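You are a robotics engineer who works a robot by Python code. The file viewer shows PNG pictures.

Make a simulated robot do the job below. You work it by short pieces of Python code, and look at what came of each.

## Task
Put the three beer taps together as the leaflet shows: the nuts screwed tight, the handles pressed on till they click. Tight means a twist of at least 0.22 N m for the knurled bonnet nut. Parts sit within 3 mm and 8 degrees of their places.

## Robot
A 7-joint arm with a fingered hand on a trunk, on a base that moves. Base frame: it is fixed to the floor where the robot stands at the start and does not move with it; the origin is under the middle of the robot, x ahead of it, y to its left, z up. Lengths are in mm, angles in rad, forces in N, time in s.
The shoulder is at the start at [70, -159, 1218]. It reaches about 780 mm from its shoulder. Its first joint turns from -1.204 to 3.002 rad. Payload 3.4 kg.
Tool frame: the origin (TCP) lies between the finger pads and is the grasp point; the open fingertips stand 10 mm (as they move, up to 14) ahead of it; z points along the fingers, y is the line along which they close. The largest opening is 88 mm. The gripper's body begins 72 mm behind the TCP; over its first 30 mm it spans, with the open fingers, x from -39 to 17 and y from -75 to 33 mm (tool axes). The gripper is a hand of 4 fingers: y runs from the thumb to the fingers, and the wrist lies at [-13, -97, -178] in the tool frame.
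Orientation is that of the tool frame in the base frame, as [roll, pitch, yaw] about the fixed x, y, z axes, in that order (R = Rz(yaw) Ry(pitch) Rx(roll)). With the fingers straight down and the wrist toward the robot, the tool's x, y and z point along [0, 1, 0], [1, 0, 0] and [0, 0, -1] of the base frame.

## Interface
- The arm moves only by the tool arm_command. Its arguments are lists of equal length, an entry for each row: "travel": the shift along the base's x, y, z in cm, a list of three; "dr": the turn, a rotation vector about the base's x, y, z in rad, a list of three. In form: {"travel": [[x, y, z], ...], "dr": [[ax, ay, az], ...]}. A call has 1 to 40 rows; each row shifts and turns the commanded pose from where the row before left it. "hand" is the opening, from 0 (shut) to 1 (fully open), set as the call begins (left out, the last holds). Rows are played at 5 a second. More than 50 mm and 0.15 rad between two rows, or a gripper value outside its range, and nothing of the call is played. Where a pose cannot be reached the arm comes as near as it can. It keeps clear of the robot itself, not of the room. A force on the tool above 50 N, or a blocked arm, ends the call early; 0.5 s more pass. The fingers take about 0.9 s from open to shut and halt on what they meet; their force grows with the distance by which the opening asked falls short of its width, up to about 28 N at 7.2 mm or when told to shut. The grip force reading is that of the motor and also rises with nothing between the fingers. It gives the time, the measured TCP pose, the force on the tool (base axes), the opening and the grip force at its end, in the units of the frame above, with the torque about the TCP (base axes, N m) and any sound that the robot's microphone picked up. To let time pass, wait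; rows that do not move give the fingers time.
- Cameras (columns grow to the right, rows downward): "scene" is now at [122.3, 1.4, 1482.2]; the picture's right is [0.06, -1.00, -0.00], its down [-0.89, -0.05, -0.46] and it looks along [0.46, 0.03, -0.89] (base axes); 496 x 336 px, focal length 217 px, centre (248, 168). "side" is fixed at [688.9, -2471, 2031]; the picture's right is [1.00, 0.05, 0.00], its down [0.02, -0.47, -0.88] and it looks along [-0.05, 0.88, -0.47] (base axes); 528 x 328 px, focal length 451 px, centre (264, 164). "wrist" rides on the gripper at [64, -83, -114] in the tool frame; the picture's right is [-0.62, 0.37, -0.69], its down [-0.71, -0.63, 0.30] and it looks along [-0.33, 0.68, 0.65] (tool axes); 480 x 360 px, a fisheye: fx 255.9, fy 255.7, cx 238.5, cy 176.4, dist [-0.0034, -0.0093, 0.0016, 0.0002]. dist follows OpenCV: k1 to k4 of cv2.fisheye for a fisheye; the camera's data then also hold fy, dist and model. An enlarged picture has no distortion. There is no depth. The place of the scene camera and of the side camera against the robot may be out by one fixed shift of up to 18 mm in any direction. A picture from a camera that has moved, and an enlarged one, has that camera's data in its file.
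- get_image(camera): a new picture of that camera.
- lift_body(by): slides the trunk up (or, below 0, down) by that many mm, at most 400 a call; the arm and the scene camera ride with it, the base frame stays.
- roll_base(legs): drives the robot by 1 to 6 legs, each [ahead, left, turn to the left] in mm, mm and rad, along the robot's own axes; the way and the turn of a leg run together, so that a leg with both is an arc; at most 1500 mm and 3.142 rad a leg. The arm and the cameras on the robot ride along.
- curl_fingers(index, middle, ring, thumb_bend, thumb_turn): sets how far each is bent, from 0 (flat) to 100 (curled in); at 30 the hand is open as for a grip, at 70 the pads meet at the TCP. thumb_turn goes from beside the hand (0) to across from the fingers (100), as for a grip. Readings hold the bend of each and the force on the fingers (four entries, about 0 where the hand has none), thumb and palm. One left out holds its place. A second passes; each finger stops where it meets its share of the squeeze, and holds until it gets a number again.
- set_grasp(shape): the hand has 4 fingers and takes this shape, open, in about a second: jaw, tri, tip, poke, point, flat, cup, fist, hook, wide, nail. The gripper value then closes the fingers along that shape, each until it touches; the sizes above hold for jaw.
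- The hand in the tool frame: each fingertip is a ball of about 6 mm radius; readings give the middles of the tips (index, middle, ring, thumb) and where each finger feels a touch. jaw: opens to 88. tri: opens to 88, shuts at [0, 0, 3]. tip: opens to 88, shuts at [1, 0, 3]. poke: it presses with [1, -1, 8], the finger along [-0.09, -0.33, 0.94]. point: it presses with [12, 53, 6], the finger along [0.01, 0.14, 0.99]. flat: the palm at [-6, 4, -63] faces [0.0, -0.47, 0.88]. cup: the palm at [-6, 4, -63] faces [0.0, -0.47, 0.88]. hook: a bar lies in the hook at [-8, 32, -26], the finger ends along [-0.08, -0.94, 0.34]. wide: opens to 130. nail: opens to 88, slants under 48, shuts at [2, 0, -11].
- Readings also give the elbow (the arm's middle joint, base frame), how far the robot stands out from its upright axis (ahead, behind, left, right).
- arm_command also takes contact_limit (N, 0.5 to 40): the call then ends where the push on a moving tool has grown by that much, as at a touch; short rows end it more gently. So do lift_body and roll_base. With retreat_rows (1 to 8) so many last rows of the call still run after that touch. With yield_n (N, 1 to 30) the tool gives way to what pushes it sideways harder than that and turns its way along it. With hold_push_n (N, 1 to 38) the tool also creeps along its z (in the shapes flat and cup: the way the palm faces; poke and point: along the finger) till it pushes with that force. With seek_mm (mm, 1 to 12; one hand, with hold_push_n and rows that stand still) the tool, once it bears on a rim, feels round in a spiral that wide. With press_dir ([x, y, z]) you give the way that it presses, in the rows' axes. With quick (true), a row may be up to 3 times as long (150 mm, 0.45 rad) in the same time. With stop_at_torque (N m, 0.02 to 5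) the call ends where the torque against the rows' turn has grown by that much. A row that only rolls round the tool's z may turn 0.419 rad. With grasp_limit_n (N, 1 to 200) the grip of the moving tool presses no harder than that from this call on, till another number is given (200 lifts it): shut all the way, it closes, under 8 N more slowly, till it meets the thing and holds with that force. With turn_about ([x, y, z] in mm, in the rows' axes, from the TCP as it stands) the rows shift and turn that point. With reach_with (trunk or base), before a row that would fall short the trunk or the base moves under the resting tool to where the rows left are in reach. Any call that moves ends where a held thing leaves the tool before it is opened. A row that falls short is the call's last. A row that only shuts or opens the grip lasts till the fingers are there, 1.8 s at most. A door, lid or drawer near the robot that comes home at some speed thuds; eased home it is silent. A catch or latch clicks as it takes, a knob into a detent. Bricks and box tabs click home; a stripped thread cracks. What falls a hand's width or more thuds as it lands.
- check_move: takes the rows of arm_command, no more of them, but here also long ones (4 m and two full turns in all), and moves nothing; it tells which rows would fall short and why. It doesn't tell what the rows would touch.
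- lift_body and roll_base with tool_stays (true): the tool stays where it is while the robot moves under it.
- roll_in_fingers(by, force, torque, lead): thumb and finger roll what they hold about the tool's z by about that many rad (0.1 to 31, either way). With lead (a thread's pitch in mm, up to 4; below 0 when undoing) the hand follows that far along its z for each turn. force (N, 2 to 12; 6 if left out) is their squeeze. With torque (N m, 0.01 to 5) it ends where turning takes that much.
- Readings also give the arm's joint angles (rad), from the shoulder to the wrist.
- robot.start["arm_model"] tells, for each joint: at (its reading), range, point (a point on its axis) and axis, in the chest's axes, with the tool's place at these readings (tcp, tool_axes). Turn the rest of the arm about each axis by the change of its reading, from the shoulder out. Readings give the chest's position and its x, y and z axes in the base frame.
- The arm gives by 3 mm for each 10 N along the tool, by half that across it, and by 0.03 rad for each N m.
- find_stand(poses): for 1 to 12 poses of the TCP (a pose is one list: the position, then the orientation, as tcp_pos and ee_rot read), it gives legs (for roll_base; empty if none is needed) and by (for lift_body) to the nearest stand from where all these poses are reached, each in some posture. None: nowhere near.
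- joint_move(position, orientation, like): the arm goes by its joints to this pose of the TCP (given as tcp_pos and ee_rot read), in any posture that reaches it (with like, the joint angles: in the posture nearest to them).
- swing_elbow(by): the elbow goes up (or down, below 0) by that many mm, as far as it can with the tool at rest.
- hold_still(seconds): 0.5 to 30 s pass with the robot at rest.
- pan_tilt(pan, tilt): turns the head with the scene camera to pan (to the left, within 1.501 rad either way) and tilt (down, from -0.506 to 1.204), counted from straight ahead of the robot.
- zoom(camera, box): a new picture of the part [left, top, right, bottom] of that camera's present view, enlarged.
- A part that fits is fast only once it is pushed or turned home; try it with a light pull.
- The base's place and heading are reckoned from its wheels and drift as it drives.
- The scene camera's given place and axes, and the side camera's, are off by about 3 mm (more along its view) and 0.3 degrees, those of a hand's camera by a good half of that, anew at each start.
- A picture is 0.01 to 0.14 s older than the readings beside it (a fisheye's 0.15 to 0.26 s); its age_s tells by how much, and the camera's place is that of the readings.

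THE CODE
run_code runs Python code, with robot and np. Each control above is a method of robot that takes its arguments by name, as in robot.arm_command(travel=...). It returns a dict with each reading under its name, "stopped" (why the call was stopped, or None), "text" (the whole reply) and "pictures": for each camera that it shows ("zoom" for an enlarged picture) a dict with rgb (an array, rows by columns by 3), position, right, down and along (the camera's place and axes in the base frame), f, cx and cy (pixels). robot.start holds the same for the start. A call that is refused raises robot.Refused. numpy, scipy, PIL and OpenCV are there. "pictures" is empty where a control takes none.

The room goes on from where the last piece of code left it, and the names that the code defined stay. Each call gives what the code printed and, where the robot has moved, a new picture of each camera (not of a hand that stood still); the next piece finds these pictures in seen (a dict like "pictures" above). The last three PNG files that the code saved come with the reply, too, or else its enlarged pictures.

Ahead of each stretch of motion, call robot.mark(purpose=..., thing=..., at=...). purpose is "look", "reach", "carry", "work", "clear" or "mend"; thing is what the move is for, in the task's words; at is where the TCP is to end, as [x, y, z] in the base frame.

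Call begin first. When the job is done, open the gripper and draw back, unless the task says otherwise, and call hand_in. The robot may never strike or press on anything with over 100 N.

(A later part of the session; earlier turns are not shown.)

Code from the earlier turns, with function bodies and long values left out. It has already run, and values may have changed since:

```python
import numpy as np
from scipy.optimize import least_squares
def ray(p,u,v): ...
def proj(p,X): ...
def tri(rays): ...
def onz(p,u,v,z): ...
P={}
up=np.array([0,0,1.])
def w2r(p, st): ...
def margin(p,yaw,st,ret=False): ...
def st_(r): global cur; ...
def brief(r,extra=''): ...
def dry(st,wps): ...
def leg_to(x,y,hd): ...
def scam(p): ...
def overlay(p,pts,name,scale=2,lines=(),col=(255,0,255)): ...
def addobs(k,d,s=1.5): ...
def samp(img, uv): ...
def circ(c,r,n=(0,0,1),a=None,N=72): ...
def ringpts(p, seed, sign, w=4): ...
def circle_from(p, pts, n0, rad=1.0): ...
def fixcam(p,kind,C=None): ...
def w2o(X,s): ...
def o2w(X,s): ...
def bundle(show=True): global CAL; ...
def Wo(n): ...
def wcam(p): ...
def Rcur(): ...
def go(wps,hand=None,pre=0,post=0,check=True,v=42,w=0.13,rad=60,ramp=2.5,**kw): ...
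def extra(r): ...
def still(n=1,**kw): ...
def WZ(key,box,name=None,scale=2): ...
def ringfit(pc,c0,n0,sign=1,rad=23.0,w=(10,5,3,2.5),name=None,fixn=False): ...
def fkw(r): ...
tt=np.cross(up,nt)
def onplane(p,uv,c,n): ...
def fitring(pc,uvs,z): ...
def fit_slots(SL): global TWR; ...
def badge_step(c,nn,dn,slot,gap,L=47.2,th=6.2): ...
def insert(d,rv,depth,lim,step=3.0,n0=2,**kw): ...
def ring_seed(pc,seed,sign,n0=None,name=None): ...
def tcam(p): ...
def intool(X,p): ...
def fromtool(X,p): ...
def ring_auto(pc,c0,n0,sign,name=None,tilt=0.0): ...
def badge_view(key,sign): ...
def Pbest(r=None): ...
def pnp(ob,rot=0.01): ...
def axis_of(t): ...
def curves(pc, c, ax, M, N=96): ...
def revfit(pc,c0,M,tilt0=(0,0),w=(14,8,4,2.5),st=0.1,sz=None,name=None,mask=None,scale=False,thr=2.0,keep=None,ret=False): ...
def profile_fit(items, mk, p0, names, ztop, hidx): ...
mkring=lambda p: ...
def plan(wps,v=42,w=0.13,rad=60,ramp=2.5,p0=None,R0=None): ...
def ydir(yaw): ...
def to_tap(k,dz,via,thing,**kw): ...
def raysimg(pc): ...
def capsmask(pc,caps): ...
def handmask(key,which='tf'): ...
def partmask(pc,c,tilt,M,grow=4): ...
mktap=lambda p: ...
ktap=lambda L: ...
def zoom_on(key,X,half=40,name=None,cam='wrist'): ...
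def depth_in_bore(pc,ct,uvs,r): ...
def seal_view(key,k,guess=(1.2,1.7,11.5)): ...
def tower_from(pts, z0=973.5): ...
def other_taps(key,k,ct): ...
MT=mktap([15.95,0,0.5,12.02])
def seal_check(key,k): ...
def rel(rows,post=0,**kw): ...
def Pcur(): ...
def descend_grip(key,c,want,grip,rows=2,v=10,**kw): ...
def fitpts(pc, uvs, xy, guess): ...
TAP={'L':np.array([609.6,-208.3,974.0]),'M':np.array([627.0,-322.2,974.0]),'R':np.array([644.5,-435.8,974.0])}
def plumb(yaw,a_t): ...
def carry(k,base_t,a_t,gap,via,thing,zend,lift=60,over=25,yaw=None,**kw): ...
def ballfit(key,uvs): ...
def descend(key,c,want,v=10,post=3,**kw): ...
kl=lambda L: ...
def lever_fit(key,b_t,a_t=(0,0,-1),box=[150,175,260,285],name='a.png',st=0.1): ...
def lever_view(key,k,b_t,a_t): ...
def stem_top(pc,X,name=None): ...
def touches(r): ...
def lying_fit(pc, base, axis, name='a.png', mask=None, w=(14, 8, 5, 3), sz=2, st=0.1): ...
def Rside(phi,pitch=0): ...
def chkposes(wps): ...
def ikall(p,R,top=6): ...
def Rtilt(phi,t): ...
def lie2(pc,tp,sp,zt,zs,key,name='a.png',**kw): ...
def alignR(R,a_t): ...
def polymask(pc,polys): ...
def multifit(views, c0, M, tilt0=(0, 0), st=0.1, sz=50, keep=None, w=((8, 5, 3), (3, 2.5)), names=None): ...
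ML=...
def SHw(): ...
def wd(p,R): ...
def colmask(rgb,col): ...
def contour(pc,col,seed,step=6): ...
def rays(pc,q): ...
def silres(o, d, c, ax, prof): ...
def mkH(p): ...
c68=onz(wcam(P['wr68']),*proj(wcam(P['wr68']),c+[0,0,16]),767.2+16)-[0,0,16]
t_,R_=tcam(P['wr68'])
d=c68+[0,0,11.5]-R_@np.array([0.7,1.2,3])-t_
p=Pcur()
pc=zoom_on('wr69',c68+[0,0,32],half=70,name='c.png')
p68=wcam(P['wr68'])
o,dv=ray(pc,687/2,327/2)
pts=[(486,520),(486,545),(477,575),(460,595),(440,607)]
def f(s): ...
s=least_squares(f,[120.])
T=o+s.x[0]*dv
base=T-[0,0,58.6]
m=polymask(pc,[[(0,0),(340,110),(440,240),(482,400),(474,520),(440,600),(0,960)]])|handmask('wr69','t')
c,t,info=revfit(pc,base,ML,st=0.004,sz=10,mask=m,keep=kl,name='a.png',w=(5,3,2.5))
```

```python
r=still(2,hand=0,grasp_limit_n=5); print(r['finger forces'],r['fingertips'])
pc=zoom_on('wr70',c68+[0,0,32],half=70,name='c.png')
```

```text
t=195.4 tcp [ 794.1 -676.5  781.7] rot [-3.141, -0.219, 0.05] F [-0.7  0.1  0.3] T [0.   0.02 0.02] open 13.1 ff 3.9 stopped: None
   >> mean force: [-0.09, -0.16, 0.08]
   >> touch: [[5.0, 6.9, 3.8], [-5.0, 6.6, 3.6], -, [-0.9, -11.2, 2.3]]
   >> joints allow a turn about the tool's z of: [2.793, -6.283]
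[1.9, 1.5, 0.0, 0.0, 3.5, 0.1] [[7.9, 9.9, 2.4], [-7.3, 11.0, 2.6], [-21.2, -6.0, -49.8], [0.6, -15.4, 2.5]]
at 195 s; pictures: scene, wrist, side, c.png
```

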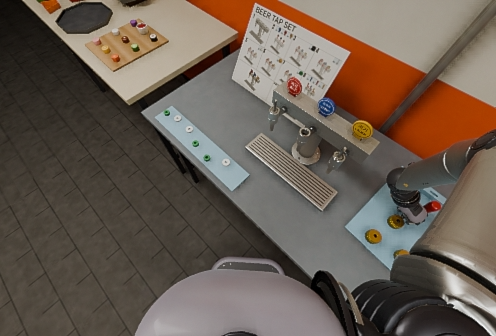

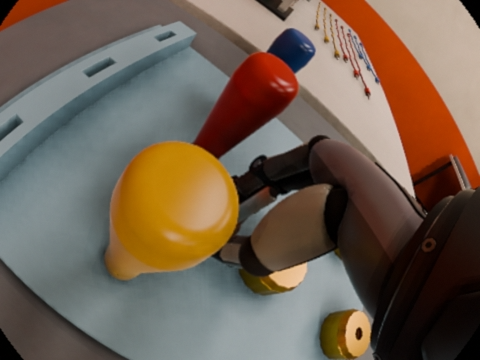

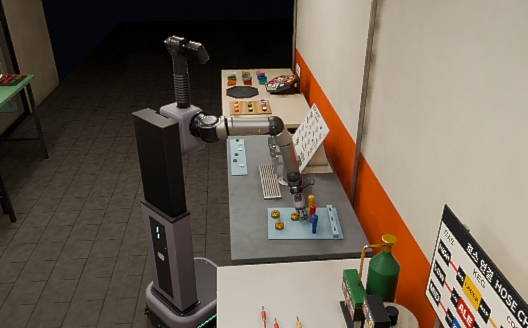

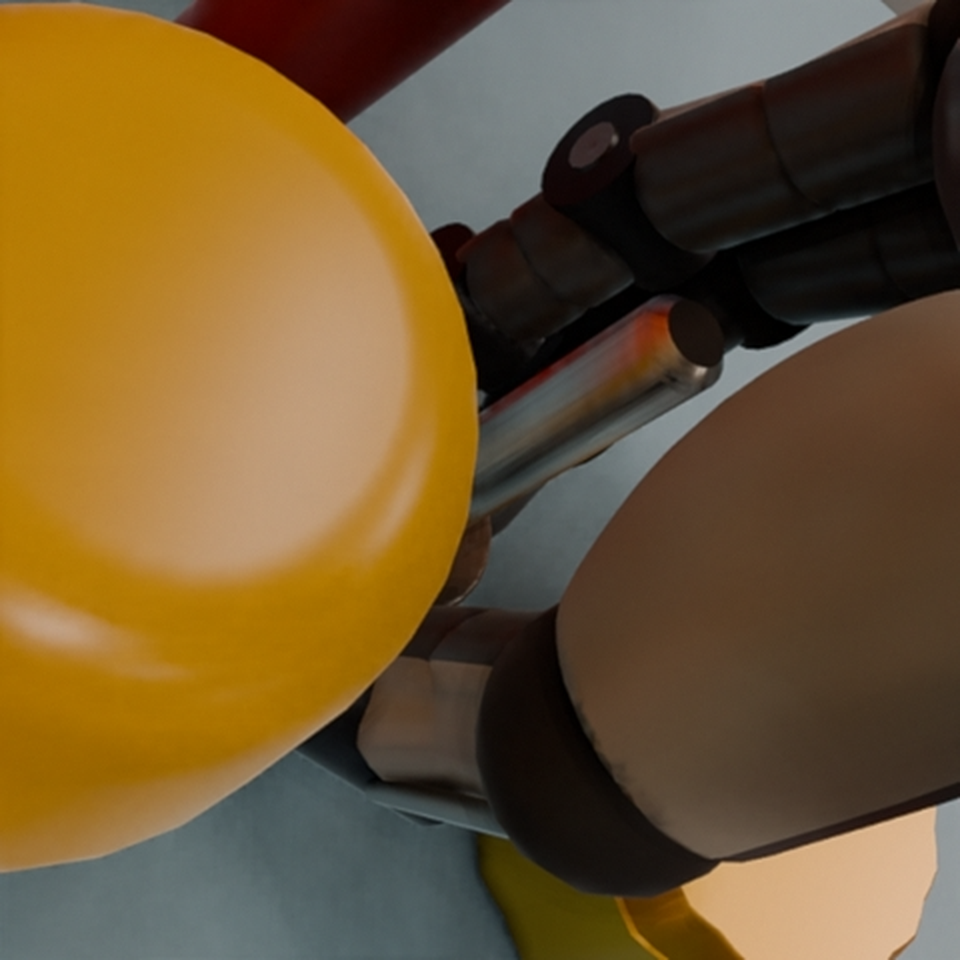

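```python
t_,R_=tcam(P['wr69']); bt=intool(c,P['wr69'])+[0,-1.8,0]; at=R_.T@up; print(bt,at)
Rg=alignR(Rtilt(1.8,0.22),at); h=TAP['M']+[0,0,10]-Rg.apply(bt)
robot.mark(purpose='carry',thing='lever',at=(h-[0,0,14]).round().tolist())
p=Pcur()
r=go([(p+[-3,0,45],Rcur()),(p+[-10,0,120],Rcur()),((780,-585,990),Rtilt(0.9,0.22)),((675,-435,1062),Rtilt(1.6,0.22)),(h+[0,-8,50],Rg),(h,Rg)],post=3,rad=45,v=38,ramp=3.5)
print(r['joint angles'],r['finger forces'])
pc=zoom_on('wr71',Pcur()+[0,0,3],half=70,name='c.png'); t_,R_=tcam(P['wr71'])
a=R_@at
c,t,info=revfit(pc,fromtool(bt,P['wr71']),ML,tilt0=(-a[1],a[0]),st=0.1,sz=1.5,mask=handmask('wr71','t'),keep=kl,name='a.png',w=(14,8,5,3)); print(c,axis_of(t),info,intool(c,P['wr71']))
ps=zoom_on('sc71',TAP['M']+[0,0,15],half=25,cam='scene',name='b.png')
```

```text
[-1.79 -0.27 14.69] [ 0.22 -0.   -0.98]
rows 26 t=200.7 tcp [ 628.9 -322.7  998.9] rot [-3.138, -0.226, 1.798] F [ 0.4 -0.5 -0.9] T [ 0.04 -0.02 -0.01] open 11.8 ff 5.1 stopped: None
   >> mean force: [-0.08, 0.0, -0.92]
   >> touch: [[5.1, 7.1, 3.4], [-4.4, 7.3, 4.4], -, [-1.2, -9.4, 1.6]]
   >> joints allow a turn about the tool's z of: [5.411, -4.363]
[2.491, 0.168, 0.195, 2.133, 1.009, 0.541, -0.41] [2.9, 2.1, 0.0, 0.1, 4.4, 0.0]
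[ 629.94 -321.18  985.64] [ 0.01 -0.    1.  ] inl 251/435 rms 0.35 scale 1.0000 [-1.9   1.59 14.07]
at 201 s; pictures: scene, wrist, side, c.png, a.png, b.png
```

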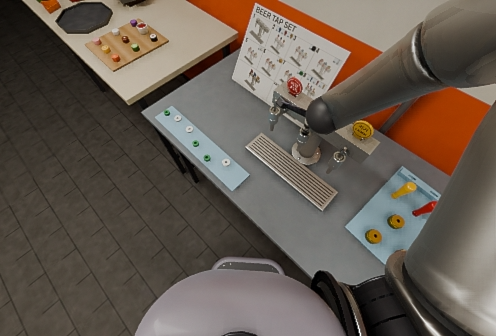

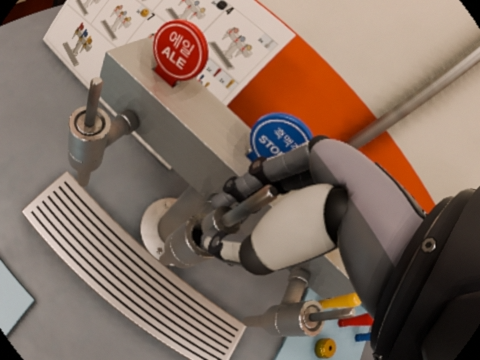

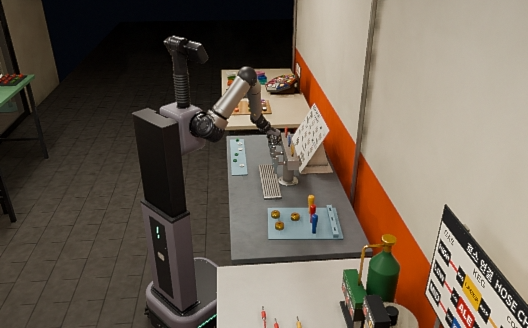

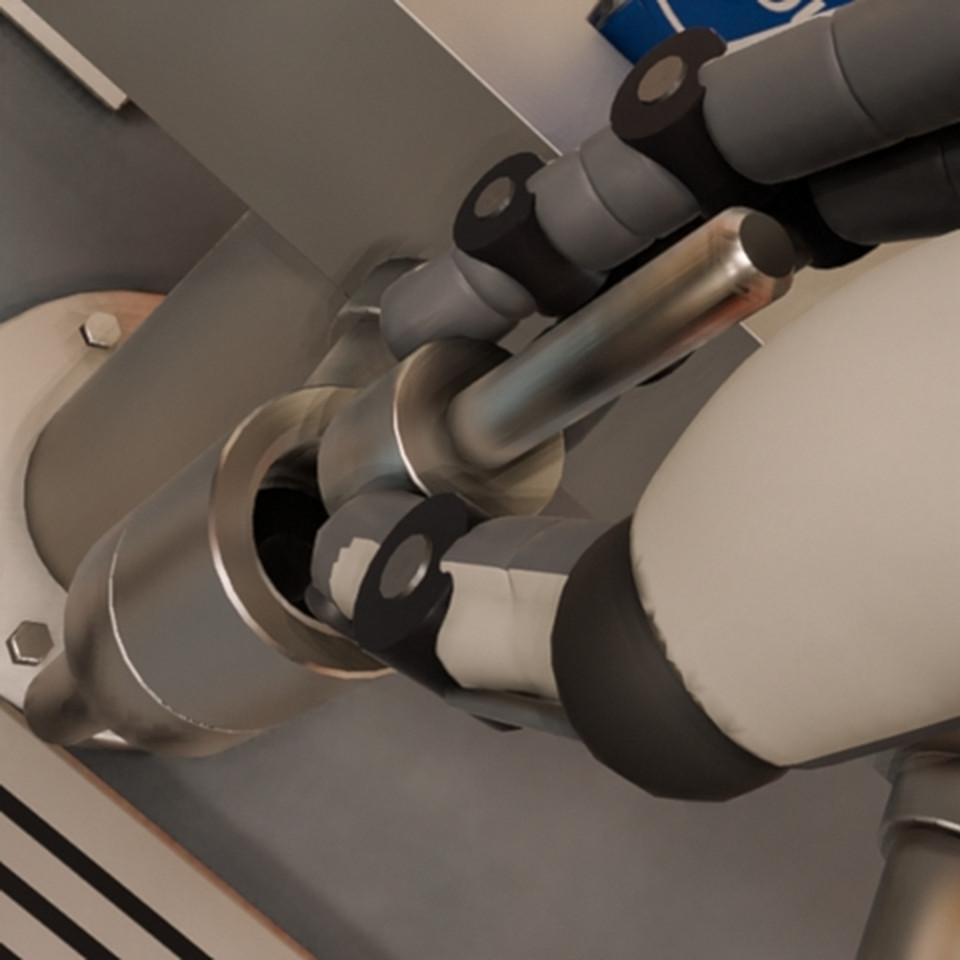

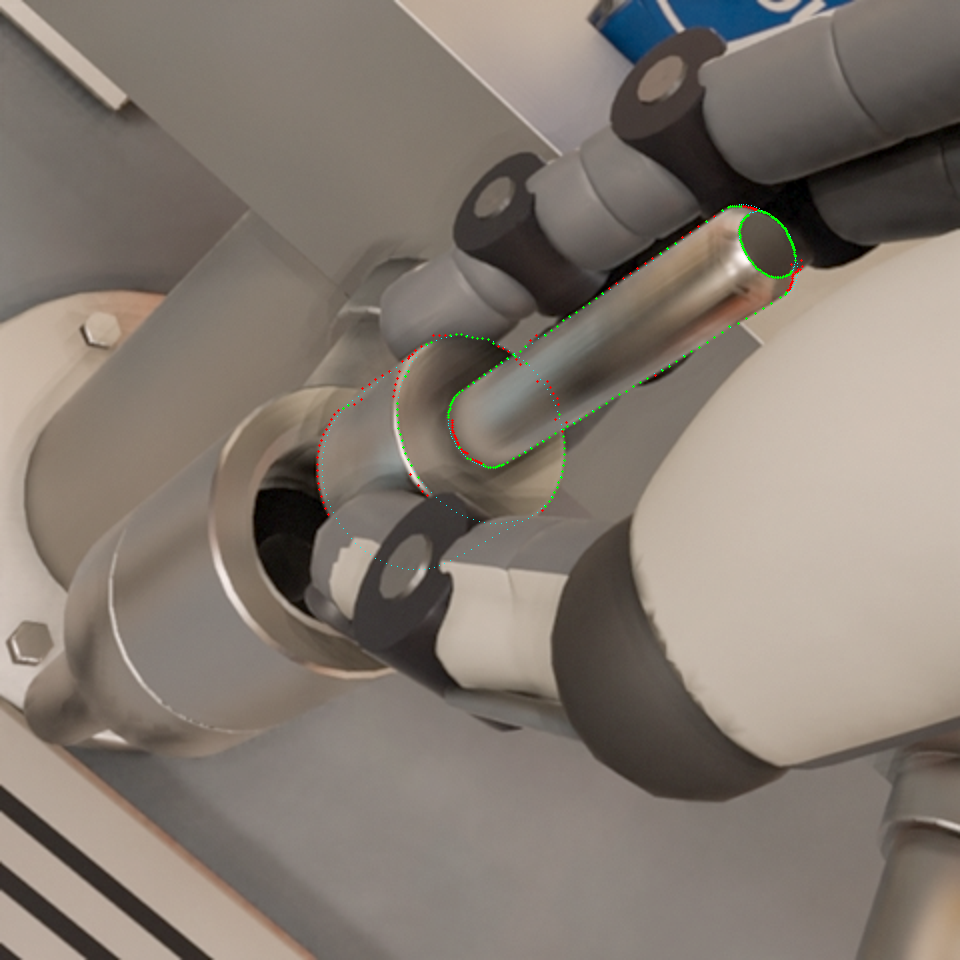

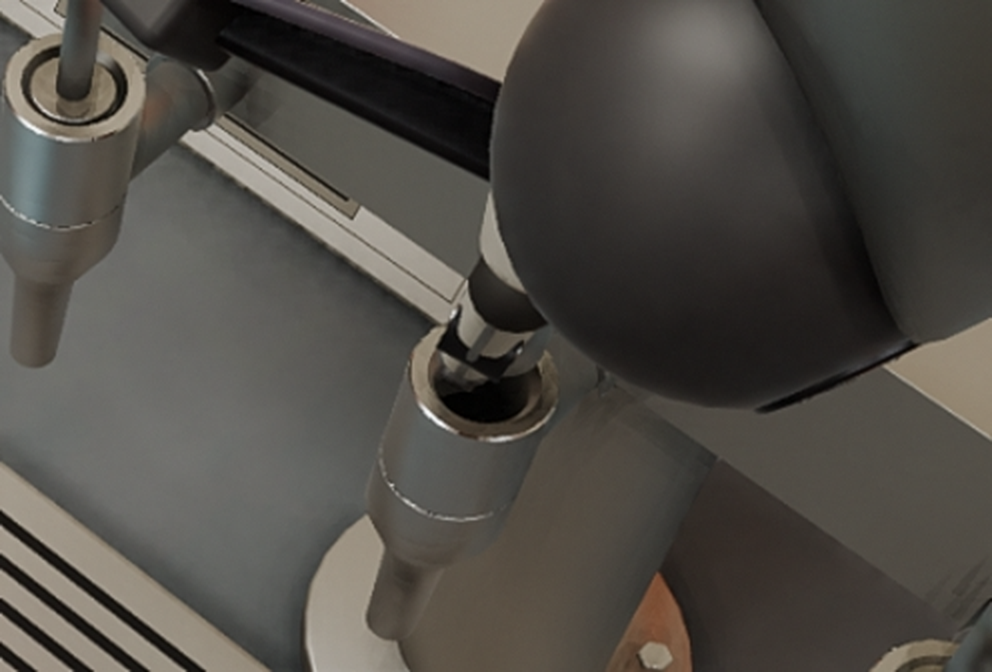

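```python
STEM=dict(hulls=[[(4.3,-2.),(4.3,41.5)]])
MT2={'hulls': [[(15.95,-29.0),(15.95,-0.5),(15.45,0.0)]],'rings':[(12.02,0.0,'all')]}
def tapfit(key,X,half=35,name=None,stem=True,extra_mask=None,model=None,w=(14,8,4,3),sz=4):
    pj=zoom_on(key,X-[0,0,5],half); m=partmask(pj,X,(0,0),STEM) if stem else np.zeros(pj['rgb'].shape[:2],bool)
    m=m|handmask(key)
    cj,_,info=revfit(pj,X,model or MT,st=1e-3,sz=sz,w=w,mask=m,keep=ktap,name=name); return cj,info
msk=handmask('wr71')|partmask(pc,c,t,ML)
ct,t2,info=revfit(pc,TAP['M']+[1,0,1],MT,st=0.003,sz=4,mask=msk,keep=ktap,name='a.png',w=(12,8,5,3)); print('tap',ct,info,ct-c)
cL,info=tapfit('wr71L',ct+115*tt,name='b.png'); print(cL,info,cL-ct)
cR,info=tapfit('wr71R',ct-115*tt,name='c.png'); print(cR,info,cR-ct)
T_=tower_from({'M':(ct,0),'L':(cL,0),'R':(cR,0)},z0=974.5); print(T_['M']-c)
```

```text
tap [ 630.08 -322.49  972.24] inl 37/212 rms 0.37 scale 1.0000 [  0.14  -1.31 -13.39]
[ 614.21 -207.16  969.76] inl 34/242 rms 0.35 scale 1.0000 [-15.87 115.33  -2.48]
[ 645.04 -435.67  975.  ] inl 138/234 rms 0.26 scale 1.0000 [  14.96 -113.19    2.76]
tower [ 629.34 -322.52  973.3 ] [ -7.01  -0.51 142.89] res 2.3
[ -0.6   -1.35 -12.34]
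at 201 s; pictures: a.png, b.png, c.png
```

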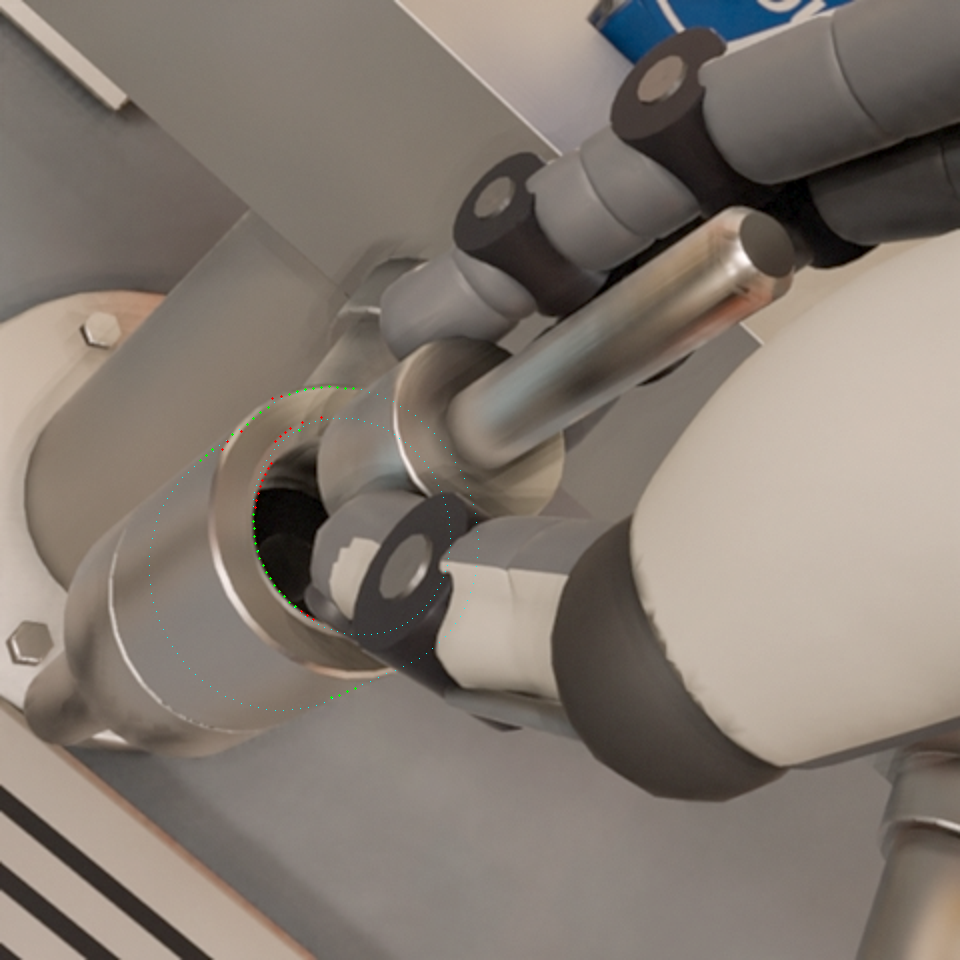

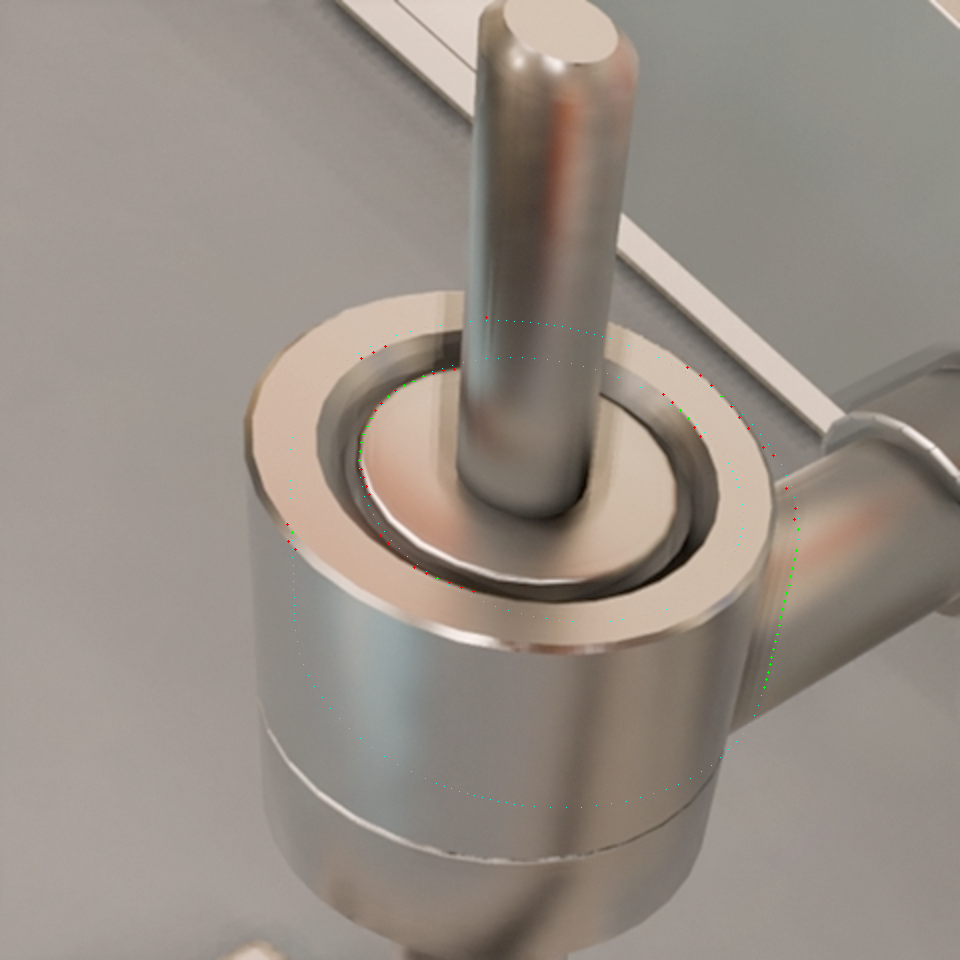

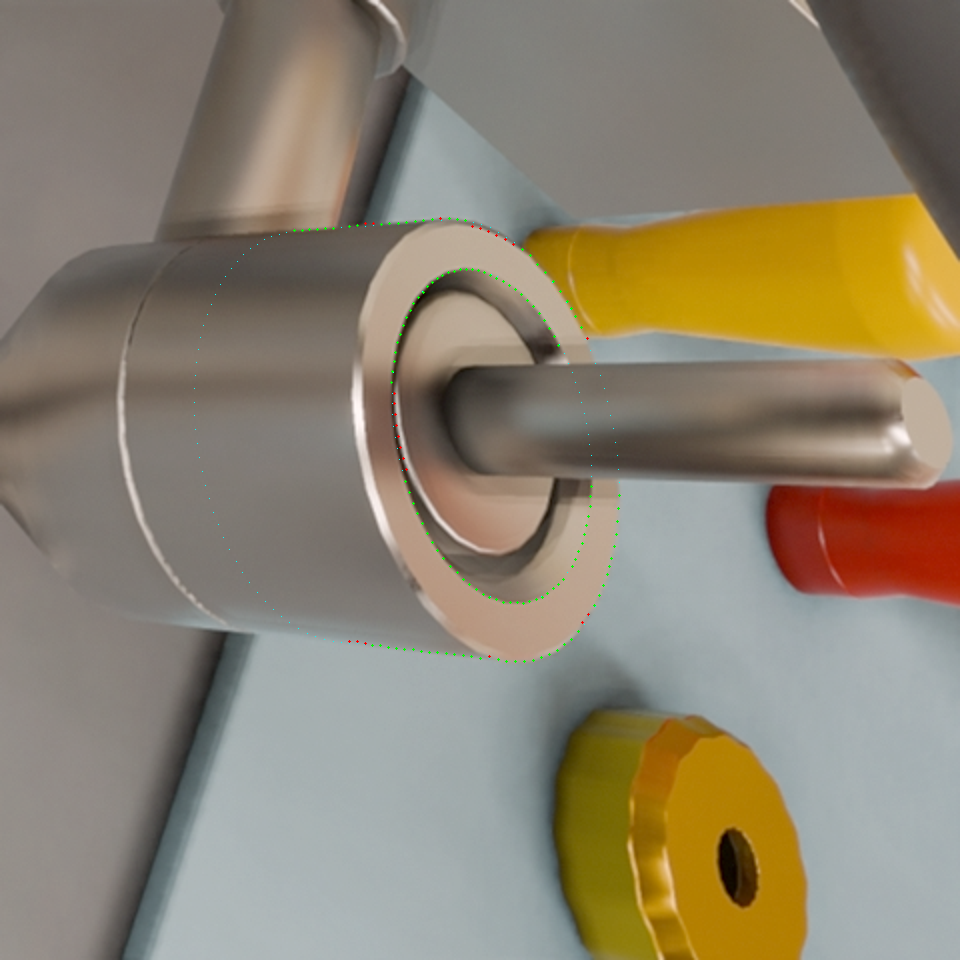

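```python
def ninl(info): return int(info.split()[1].split('/')[0])
def bestfit(pc,X,M,span=3.0,n=3,name=None,w=(9,5,3,2.5),**kw):
    X=np.array(X,float); best=None
    for a in np.linspace(-span,span,n):
        for b in np.linspace(-span,span,n):
            try: c,t,info=revfit(pc,X+[a,b,0],M,w=w[:3],**kw)
            except Exception as e: continue
            if best is None or ninl(info)>ninl(best[2]): best=(c,t,info)
    kw=dict(kw); z0=X[2]
    return revfit(pc,best[0],M,w=w[-2:],name=name,**kw)
def tapfit(key,X,half=35,name=None,stem=True,span=2.5,sz=6):
    pj=zoom_on(key,X-[0,0,5],half); m=partmask(pj,X,(0,0),STEM,grow=10) if stem else np.zeros(pj['rgb'].shape[:2],bool)
    m=m|handmask(key)
    cj,_,info=bestfit(pj,X,MT,span=span,st=1e-3,sz=sz,mask=m,keep=ktap,name=name); return cj,info
cL,info=tapfit('wr71L',cR+230*tt,name='b.png'); print(cL,info,cL-cR)
ct,t2,info=bestfit(pc,(cL+cR)/2,MT,span=1,st=0.003,sz=4,mask=msk,keep=ktap,name='a.png',w=(6,4,3,2.5)); print('tap',ct,info,ct-c)
T_=tower_from({'M':(ct,0),'L':(cL,0),'R':(cR,0)},z0=974.5); print(T_['M']-c,(cL+cR)/2-c)
```

```text
[ 610.97 -207.93  975.09] inl 126/252 rms 0.25 scale 1.0000 [-34.07 227.74   0.09]
tap [ 630.15 -322.49  972.1 ] inl 37/212 rms 0.37 scale 1.0000 [  0.21  -1.31 -13.53]
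tower [ 627.98 -322.02  975.36] [  2.84   0.21 149.92] res 1.8
[ -1.97  -0.84 -10.27] [ -1.94  -0.63 -10.59]
at 201 s; pictures: b.png, a.png
```

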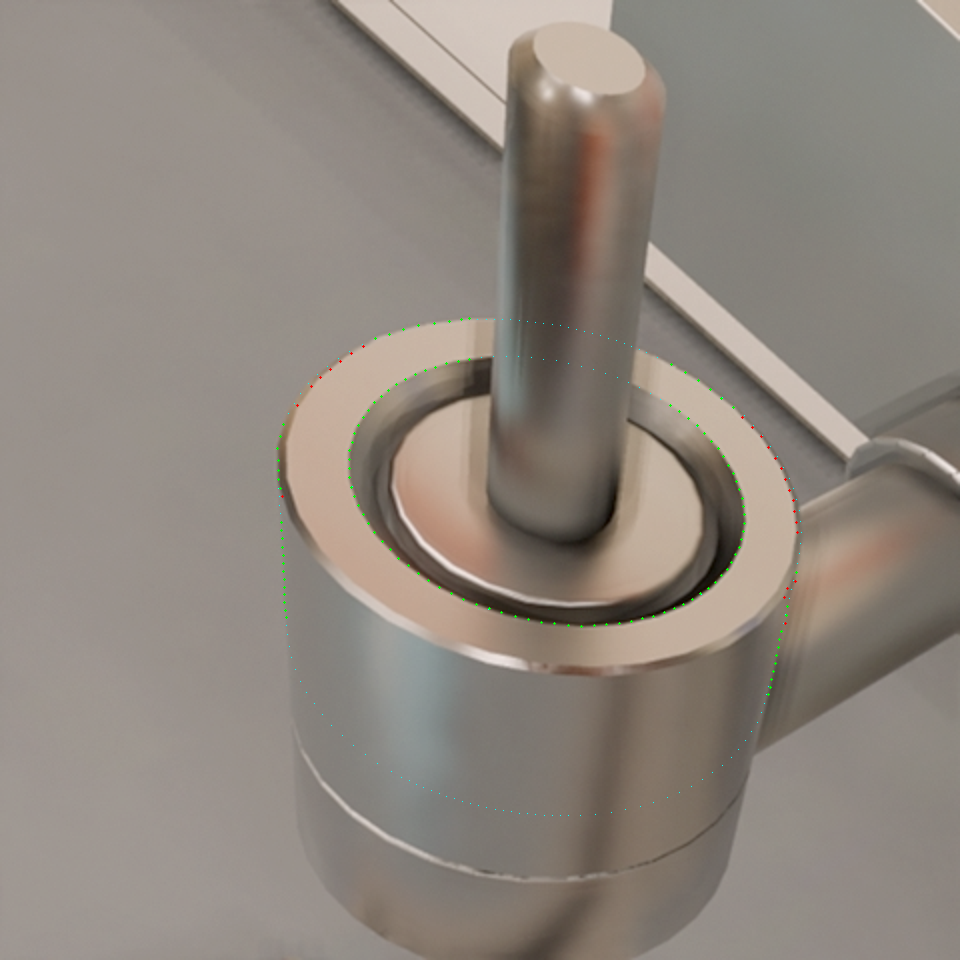

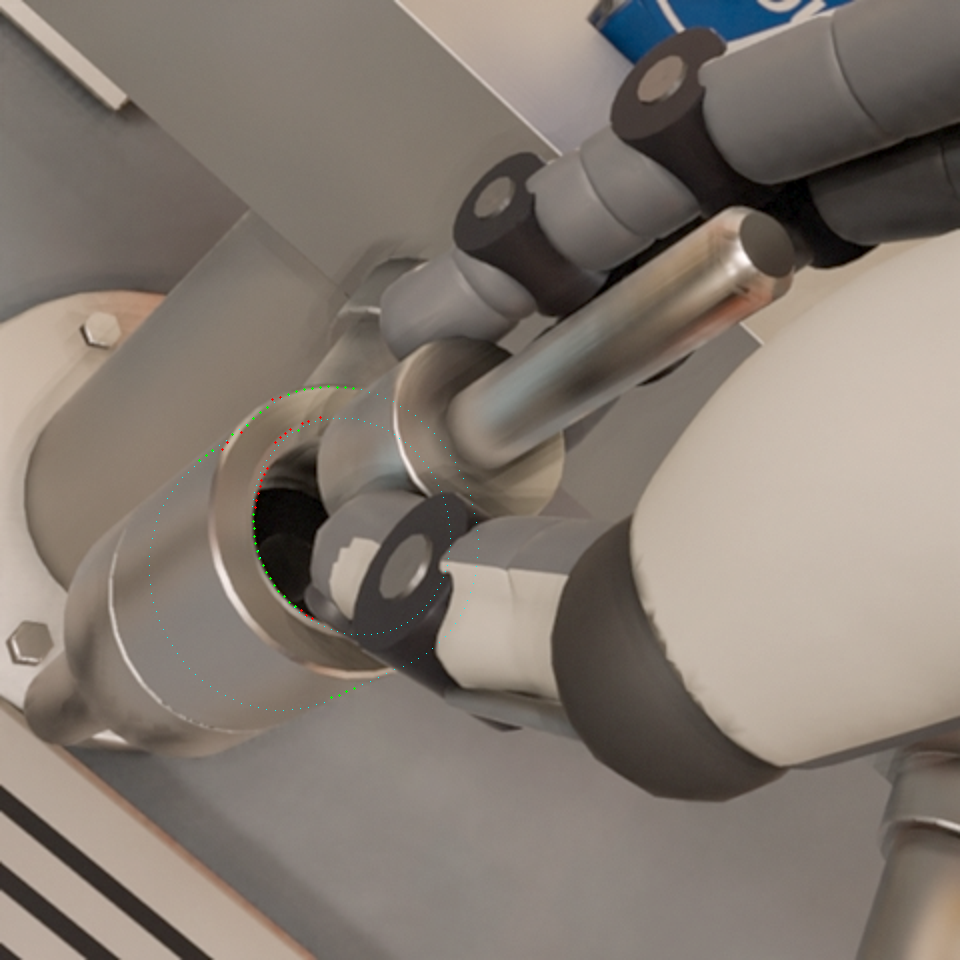

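```python
bt=intool(c,P['wr71']); at=R_.T@axis_of(t)
r=insert([-1.5,-0.7,-7.0],[0,-0.008,0],9.0,2.0,step=2.3,n0=2)
r=still(2)
pc=zoom_on('wr72',Pcur()+[0,0,3],half=70,name='c.png'); t_,R_=tcam(P['wr72']); a=R_@at
c,t,info=revfit(pc,fromtool(bt,P['wr72']),ML,tilt0=(-a[1],a[0]),st=0.1,sz=1.5,mask=handmask('wr72','t'),keep=lambda L:kl(L)&(L[:,2]>5),name='a.png',w=(10,6,4,3)); print(c,axis_of(t),info,intool(c,P['wr72']))
cL,info=tapfit('wr72L',cL); print(cL,info); cR,info=tapfit('wr72R',cR); print(cR,info,(cL+cR)/2-c)
```

```text
t=202.6 tcp [ 627.1 -324.1  986. ] rot [3.133, -0.224, 1.801] F [-0.2 -1.2 -1.2] T [-0.04  0.01  0.03] open 13.0 ff 5.0 stopped: stopped in row 6: the force on the tool changed by as much as was asked; the commanded pose now lies on the row's line, as far along as the tool got
   >> touch: [[4.3, 8.0, 2.6], [-5.7, 7.2, 3.5], -, [0.5, -9.6, 2.2]]
   >> joints allow a turn about the tool's z of: [5.411, -4.363]
   >> stopped in row 6: the force on the tool changed by as much as was asked; the commanded pose now lies on the row's line, as far along as the tool got
sank past the lead-in 5.9
 t=203.1 tcp [ 625.9 -324.3  989.5] rot [3.133, -0.224, 1.799] F [ 1.   0.  -0.3] T [-0.02  0.01 -0.02] open 13.4 ff 4.7 stopped: None
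   >> mean force: [0.11, 0.07, -0.51]
   >> touch: [[5.0, 7.3, 3.3], [-5.1, 7.5, 3.7], -, [-0.8, -10.1, 2.6]]
   >> joints allow a turn about the tool's z of: [5.411, -4.363]
[ 627.17 -321.23  974.84] [ 0.02 -0.04  1.  ] inl 247/438 rms 0.35 scale 1.0000 [-1.73  1.93 14.19]
[ 609.26 -207.36  974.58] inl 141/266 rms 0.26 scale 1.0000
[ 643.69 -435.19  974.85] inl 139/237 rms 0.31 scale 1.0000 [-0.69 -0.05 -0.12]
at 203 s; pictures: scene, wrist, side, c.png, a.png
```

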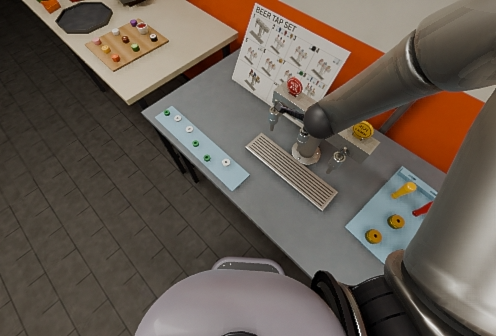

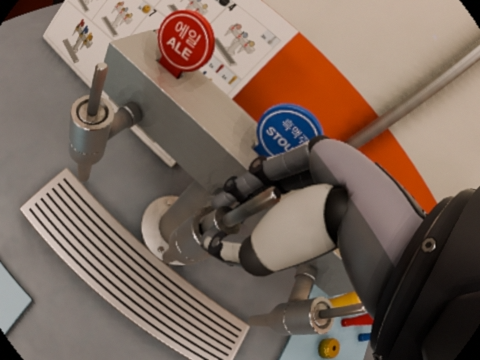

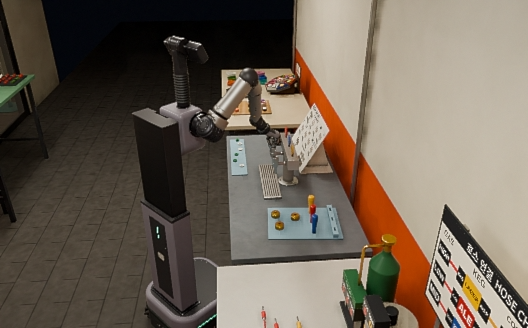

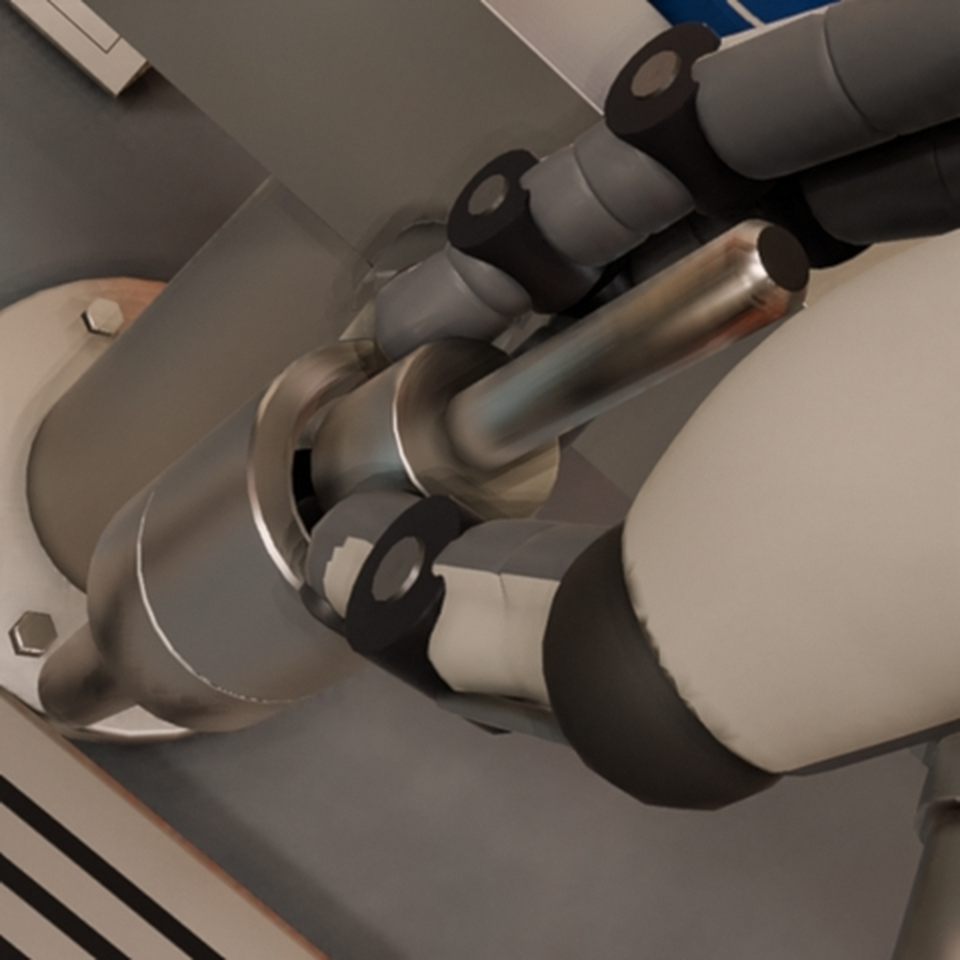

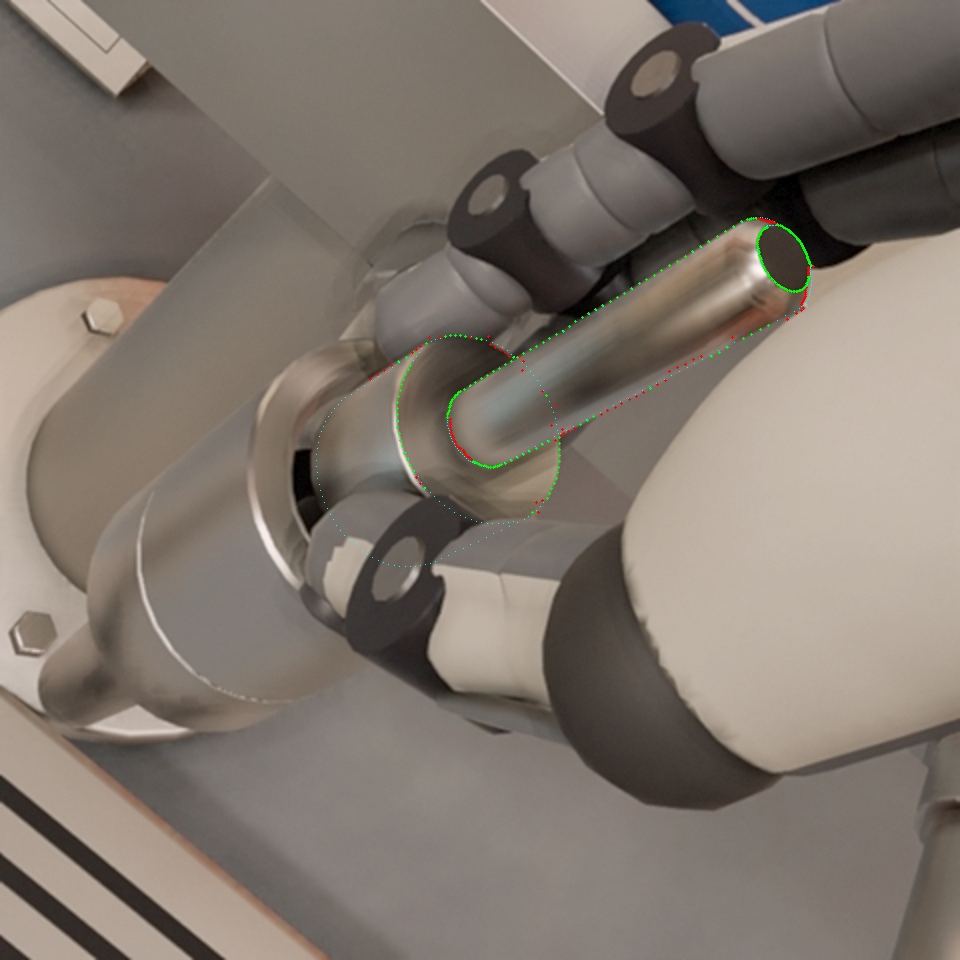

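```python
r=st_(robot.arm_command(travel=[[-0.06,0.04,-0.1],[0,0,-0.17],[0,0,-0.13],[0,0,0],[0,0,0],[0,0,0]],dr=[[-0.033,-0.015,0]]+[[0,0,0]]*5)); brief(r); extra(r)
bt=intool(c,P['wr72']); at=R_.T@axis_of(t)
pc=zoom_on('wr73',Pcur()+[0,0,3],half=70); t_,R_=tcam(P['wr73']); a=R_@at
c,t,info=revfit(pc,fromtool(bt,P['wr73']),ML,tilt0=(-a[1],a[0]),st=0.1,sz=1.5,mask=handmask('wr73','t'),keep=lambda L:kl(L)&(L[:,2]>5),name='a.png',w=(10,6,4,3)); print(c,axis_of(t),info,intool(c,P['wr73']))
cL,info=tapfit('wr73L',cL); print(cL,info); cR,info=tapfit('wr73R',cR); print(cR,info,(cL+cR)/2-c)
```

```text
t=204.4 tcp [ 625.6 -323.1  986.1] rot [3.127, -0.189, 1.796] F [ 0.  -1.2  3.3] T [ 0.01 -0.03  0.03] open 13.5 ff 4.2 stopped: None
   >> mean force: [0.4, -0.38, 2.24]
   >> touch: [[5.2, 6.9, 2.5], [-8.2, 8.0, 7.1], -, [0.1, -10.9, 2.8]]
   >> joints allow a turn about the tool's z of: [5.411, -4.363]
[ 626.75 -321.76  972.95] [-0.01  0.01  1.  ] inl 259/438 rms 0.32 scale 1.0000 [-1.69  1.58 13.7 ]
[ 609.45 -207.85  974.64] inl 130/266 rms 0.24 scale 1.0000
[ 644.01 -435.54  974.8 ] inl 130/238 rms 0.28 scale 1.0000 [-0.02  0.06  1.76]
at 204 s; pictures: scene, wrist, side, a.png
```

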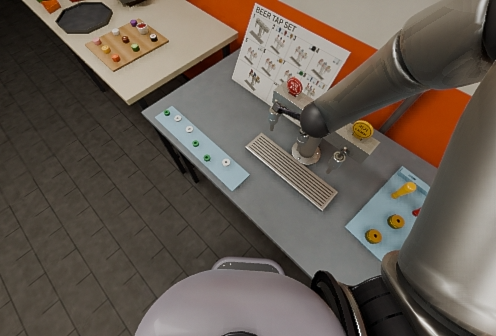

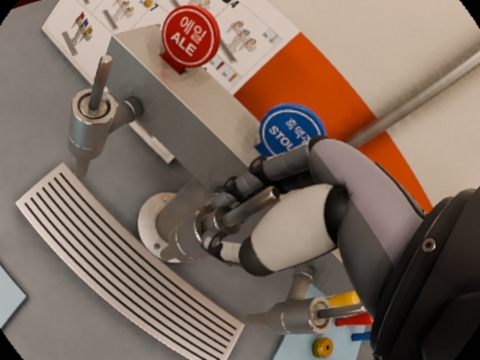

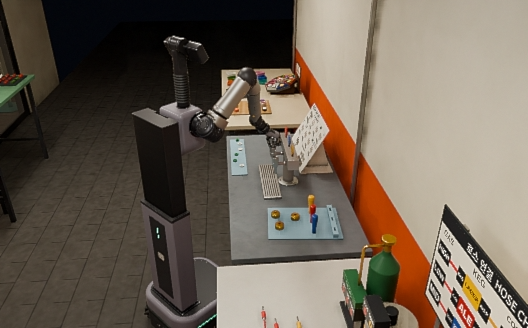

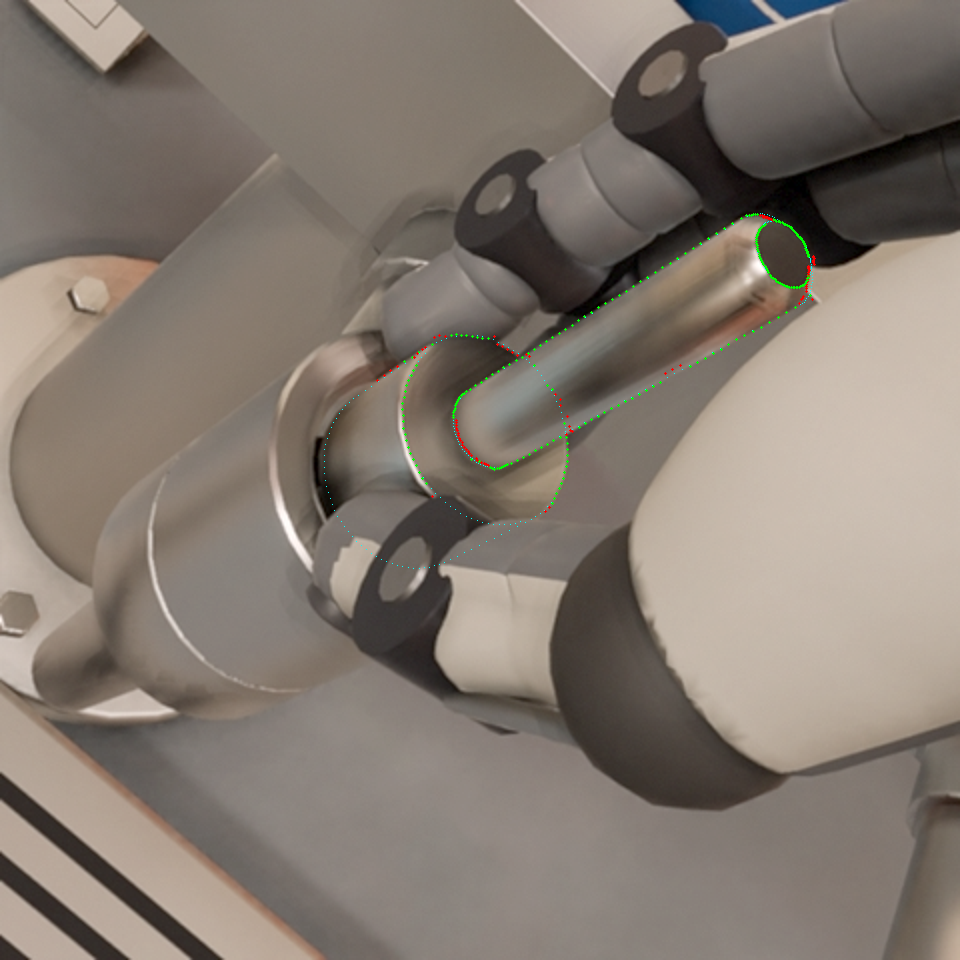

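```python
robot.mark(purpose='clear',thing='lever',at=[620,-322,1050])
r=still(3,hand=0.34)
pc=zoom_on('wr74',Pcur()+[0,0,3],half=70,name='c.png')
```

```text
t=206.0 tcp [ 626.2 -323.7  984.7] rot [3.129, -0.19, 1.798] F [ 0.6  0.9 -0.7] T [-0.01  0.03 -0.04] open 31.0 ff 0.0 stopped: None
   >> mean force: [0.09, -0.06, 1.03]
   >> joints allow a turn about the tool's z of: [5.411, -4.363]
at 206 s; pictures: scene, wrist, side, c.png
```

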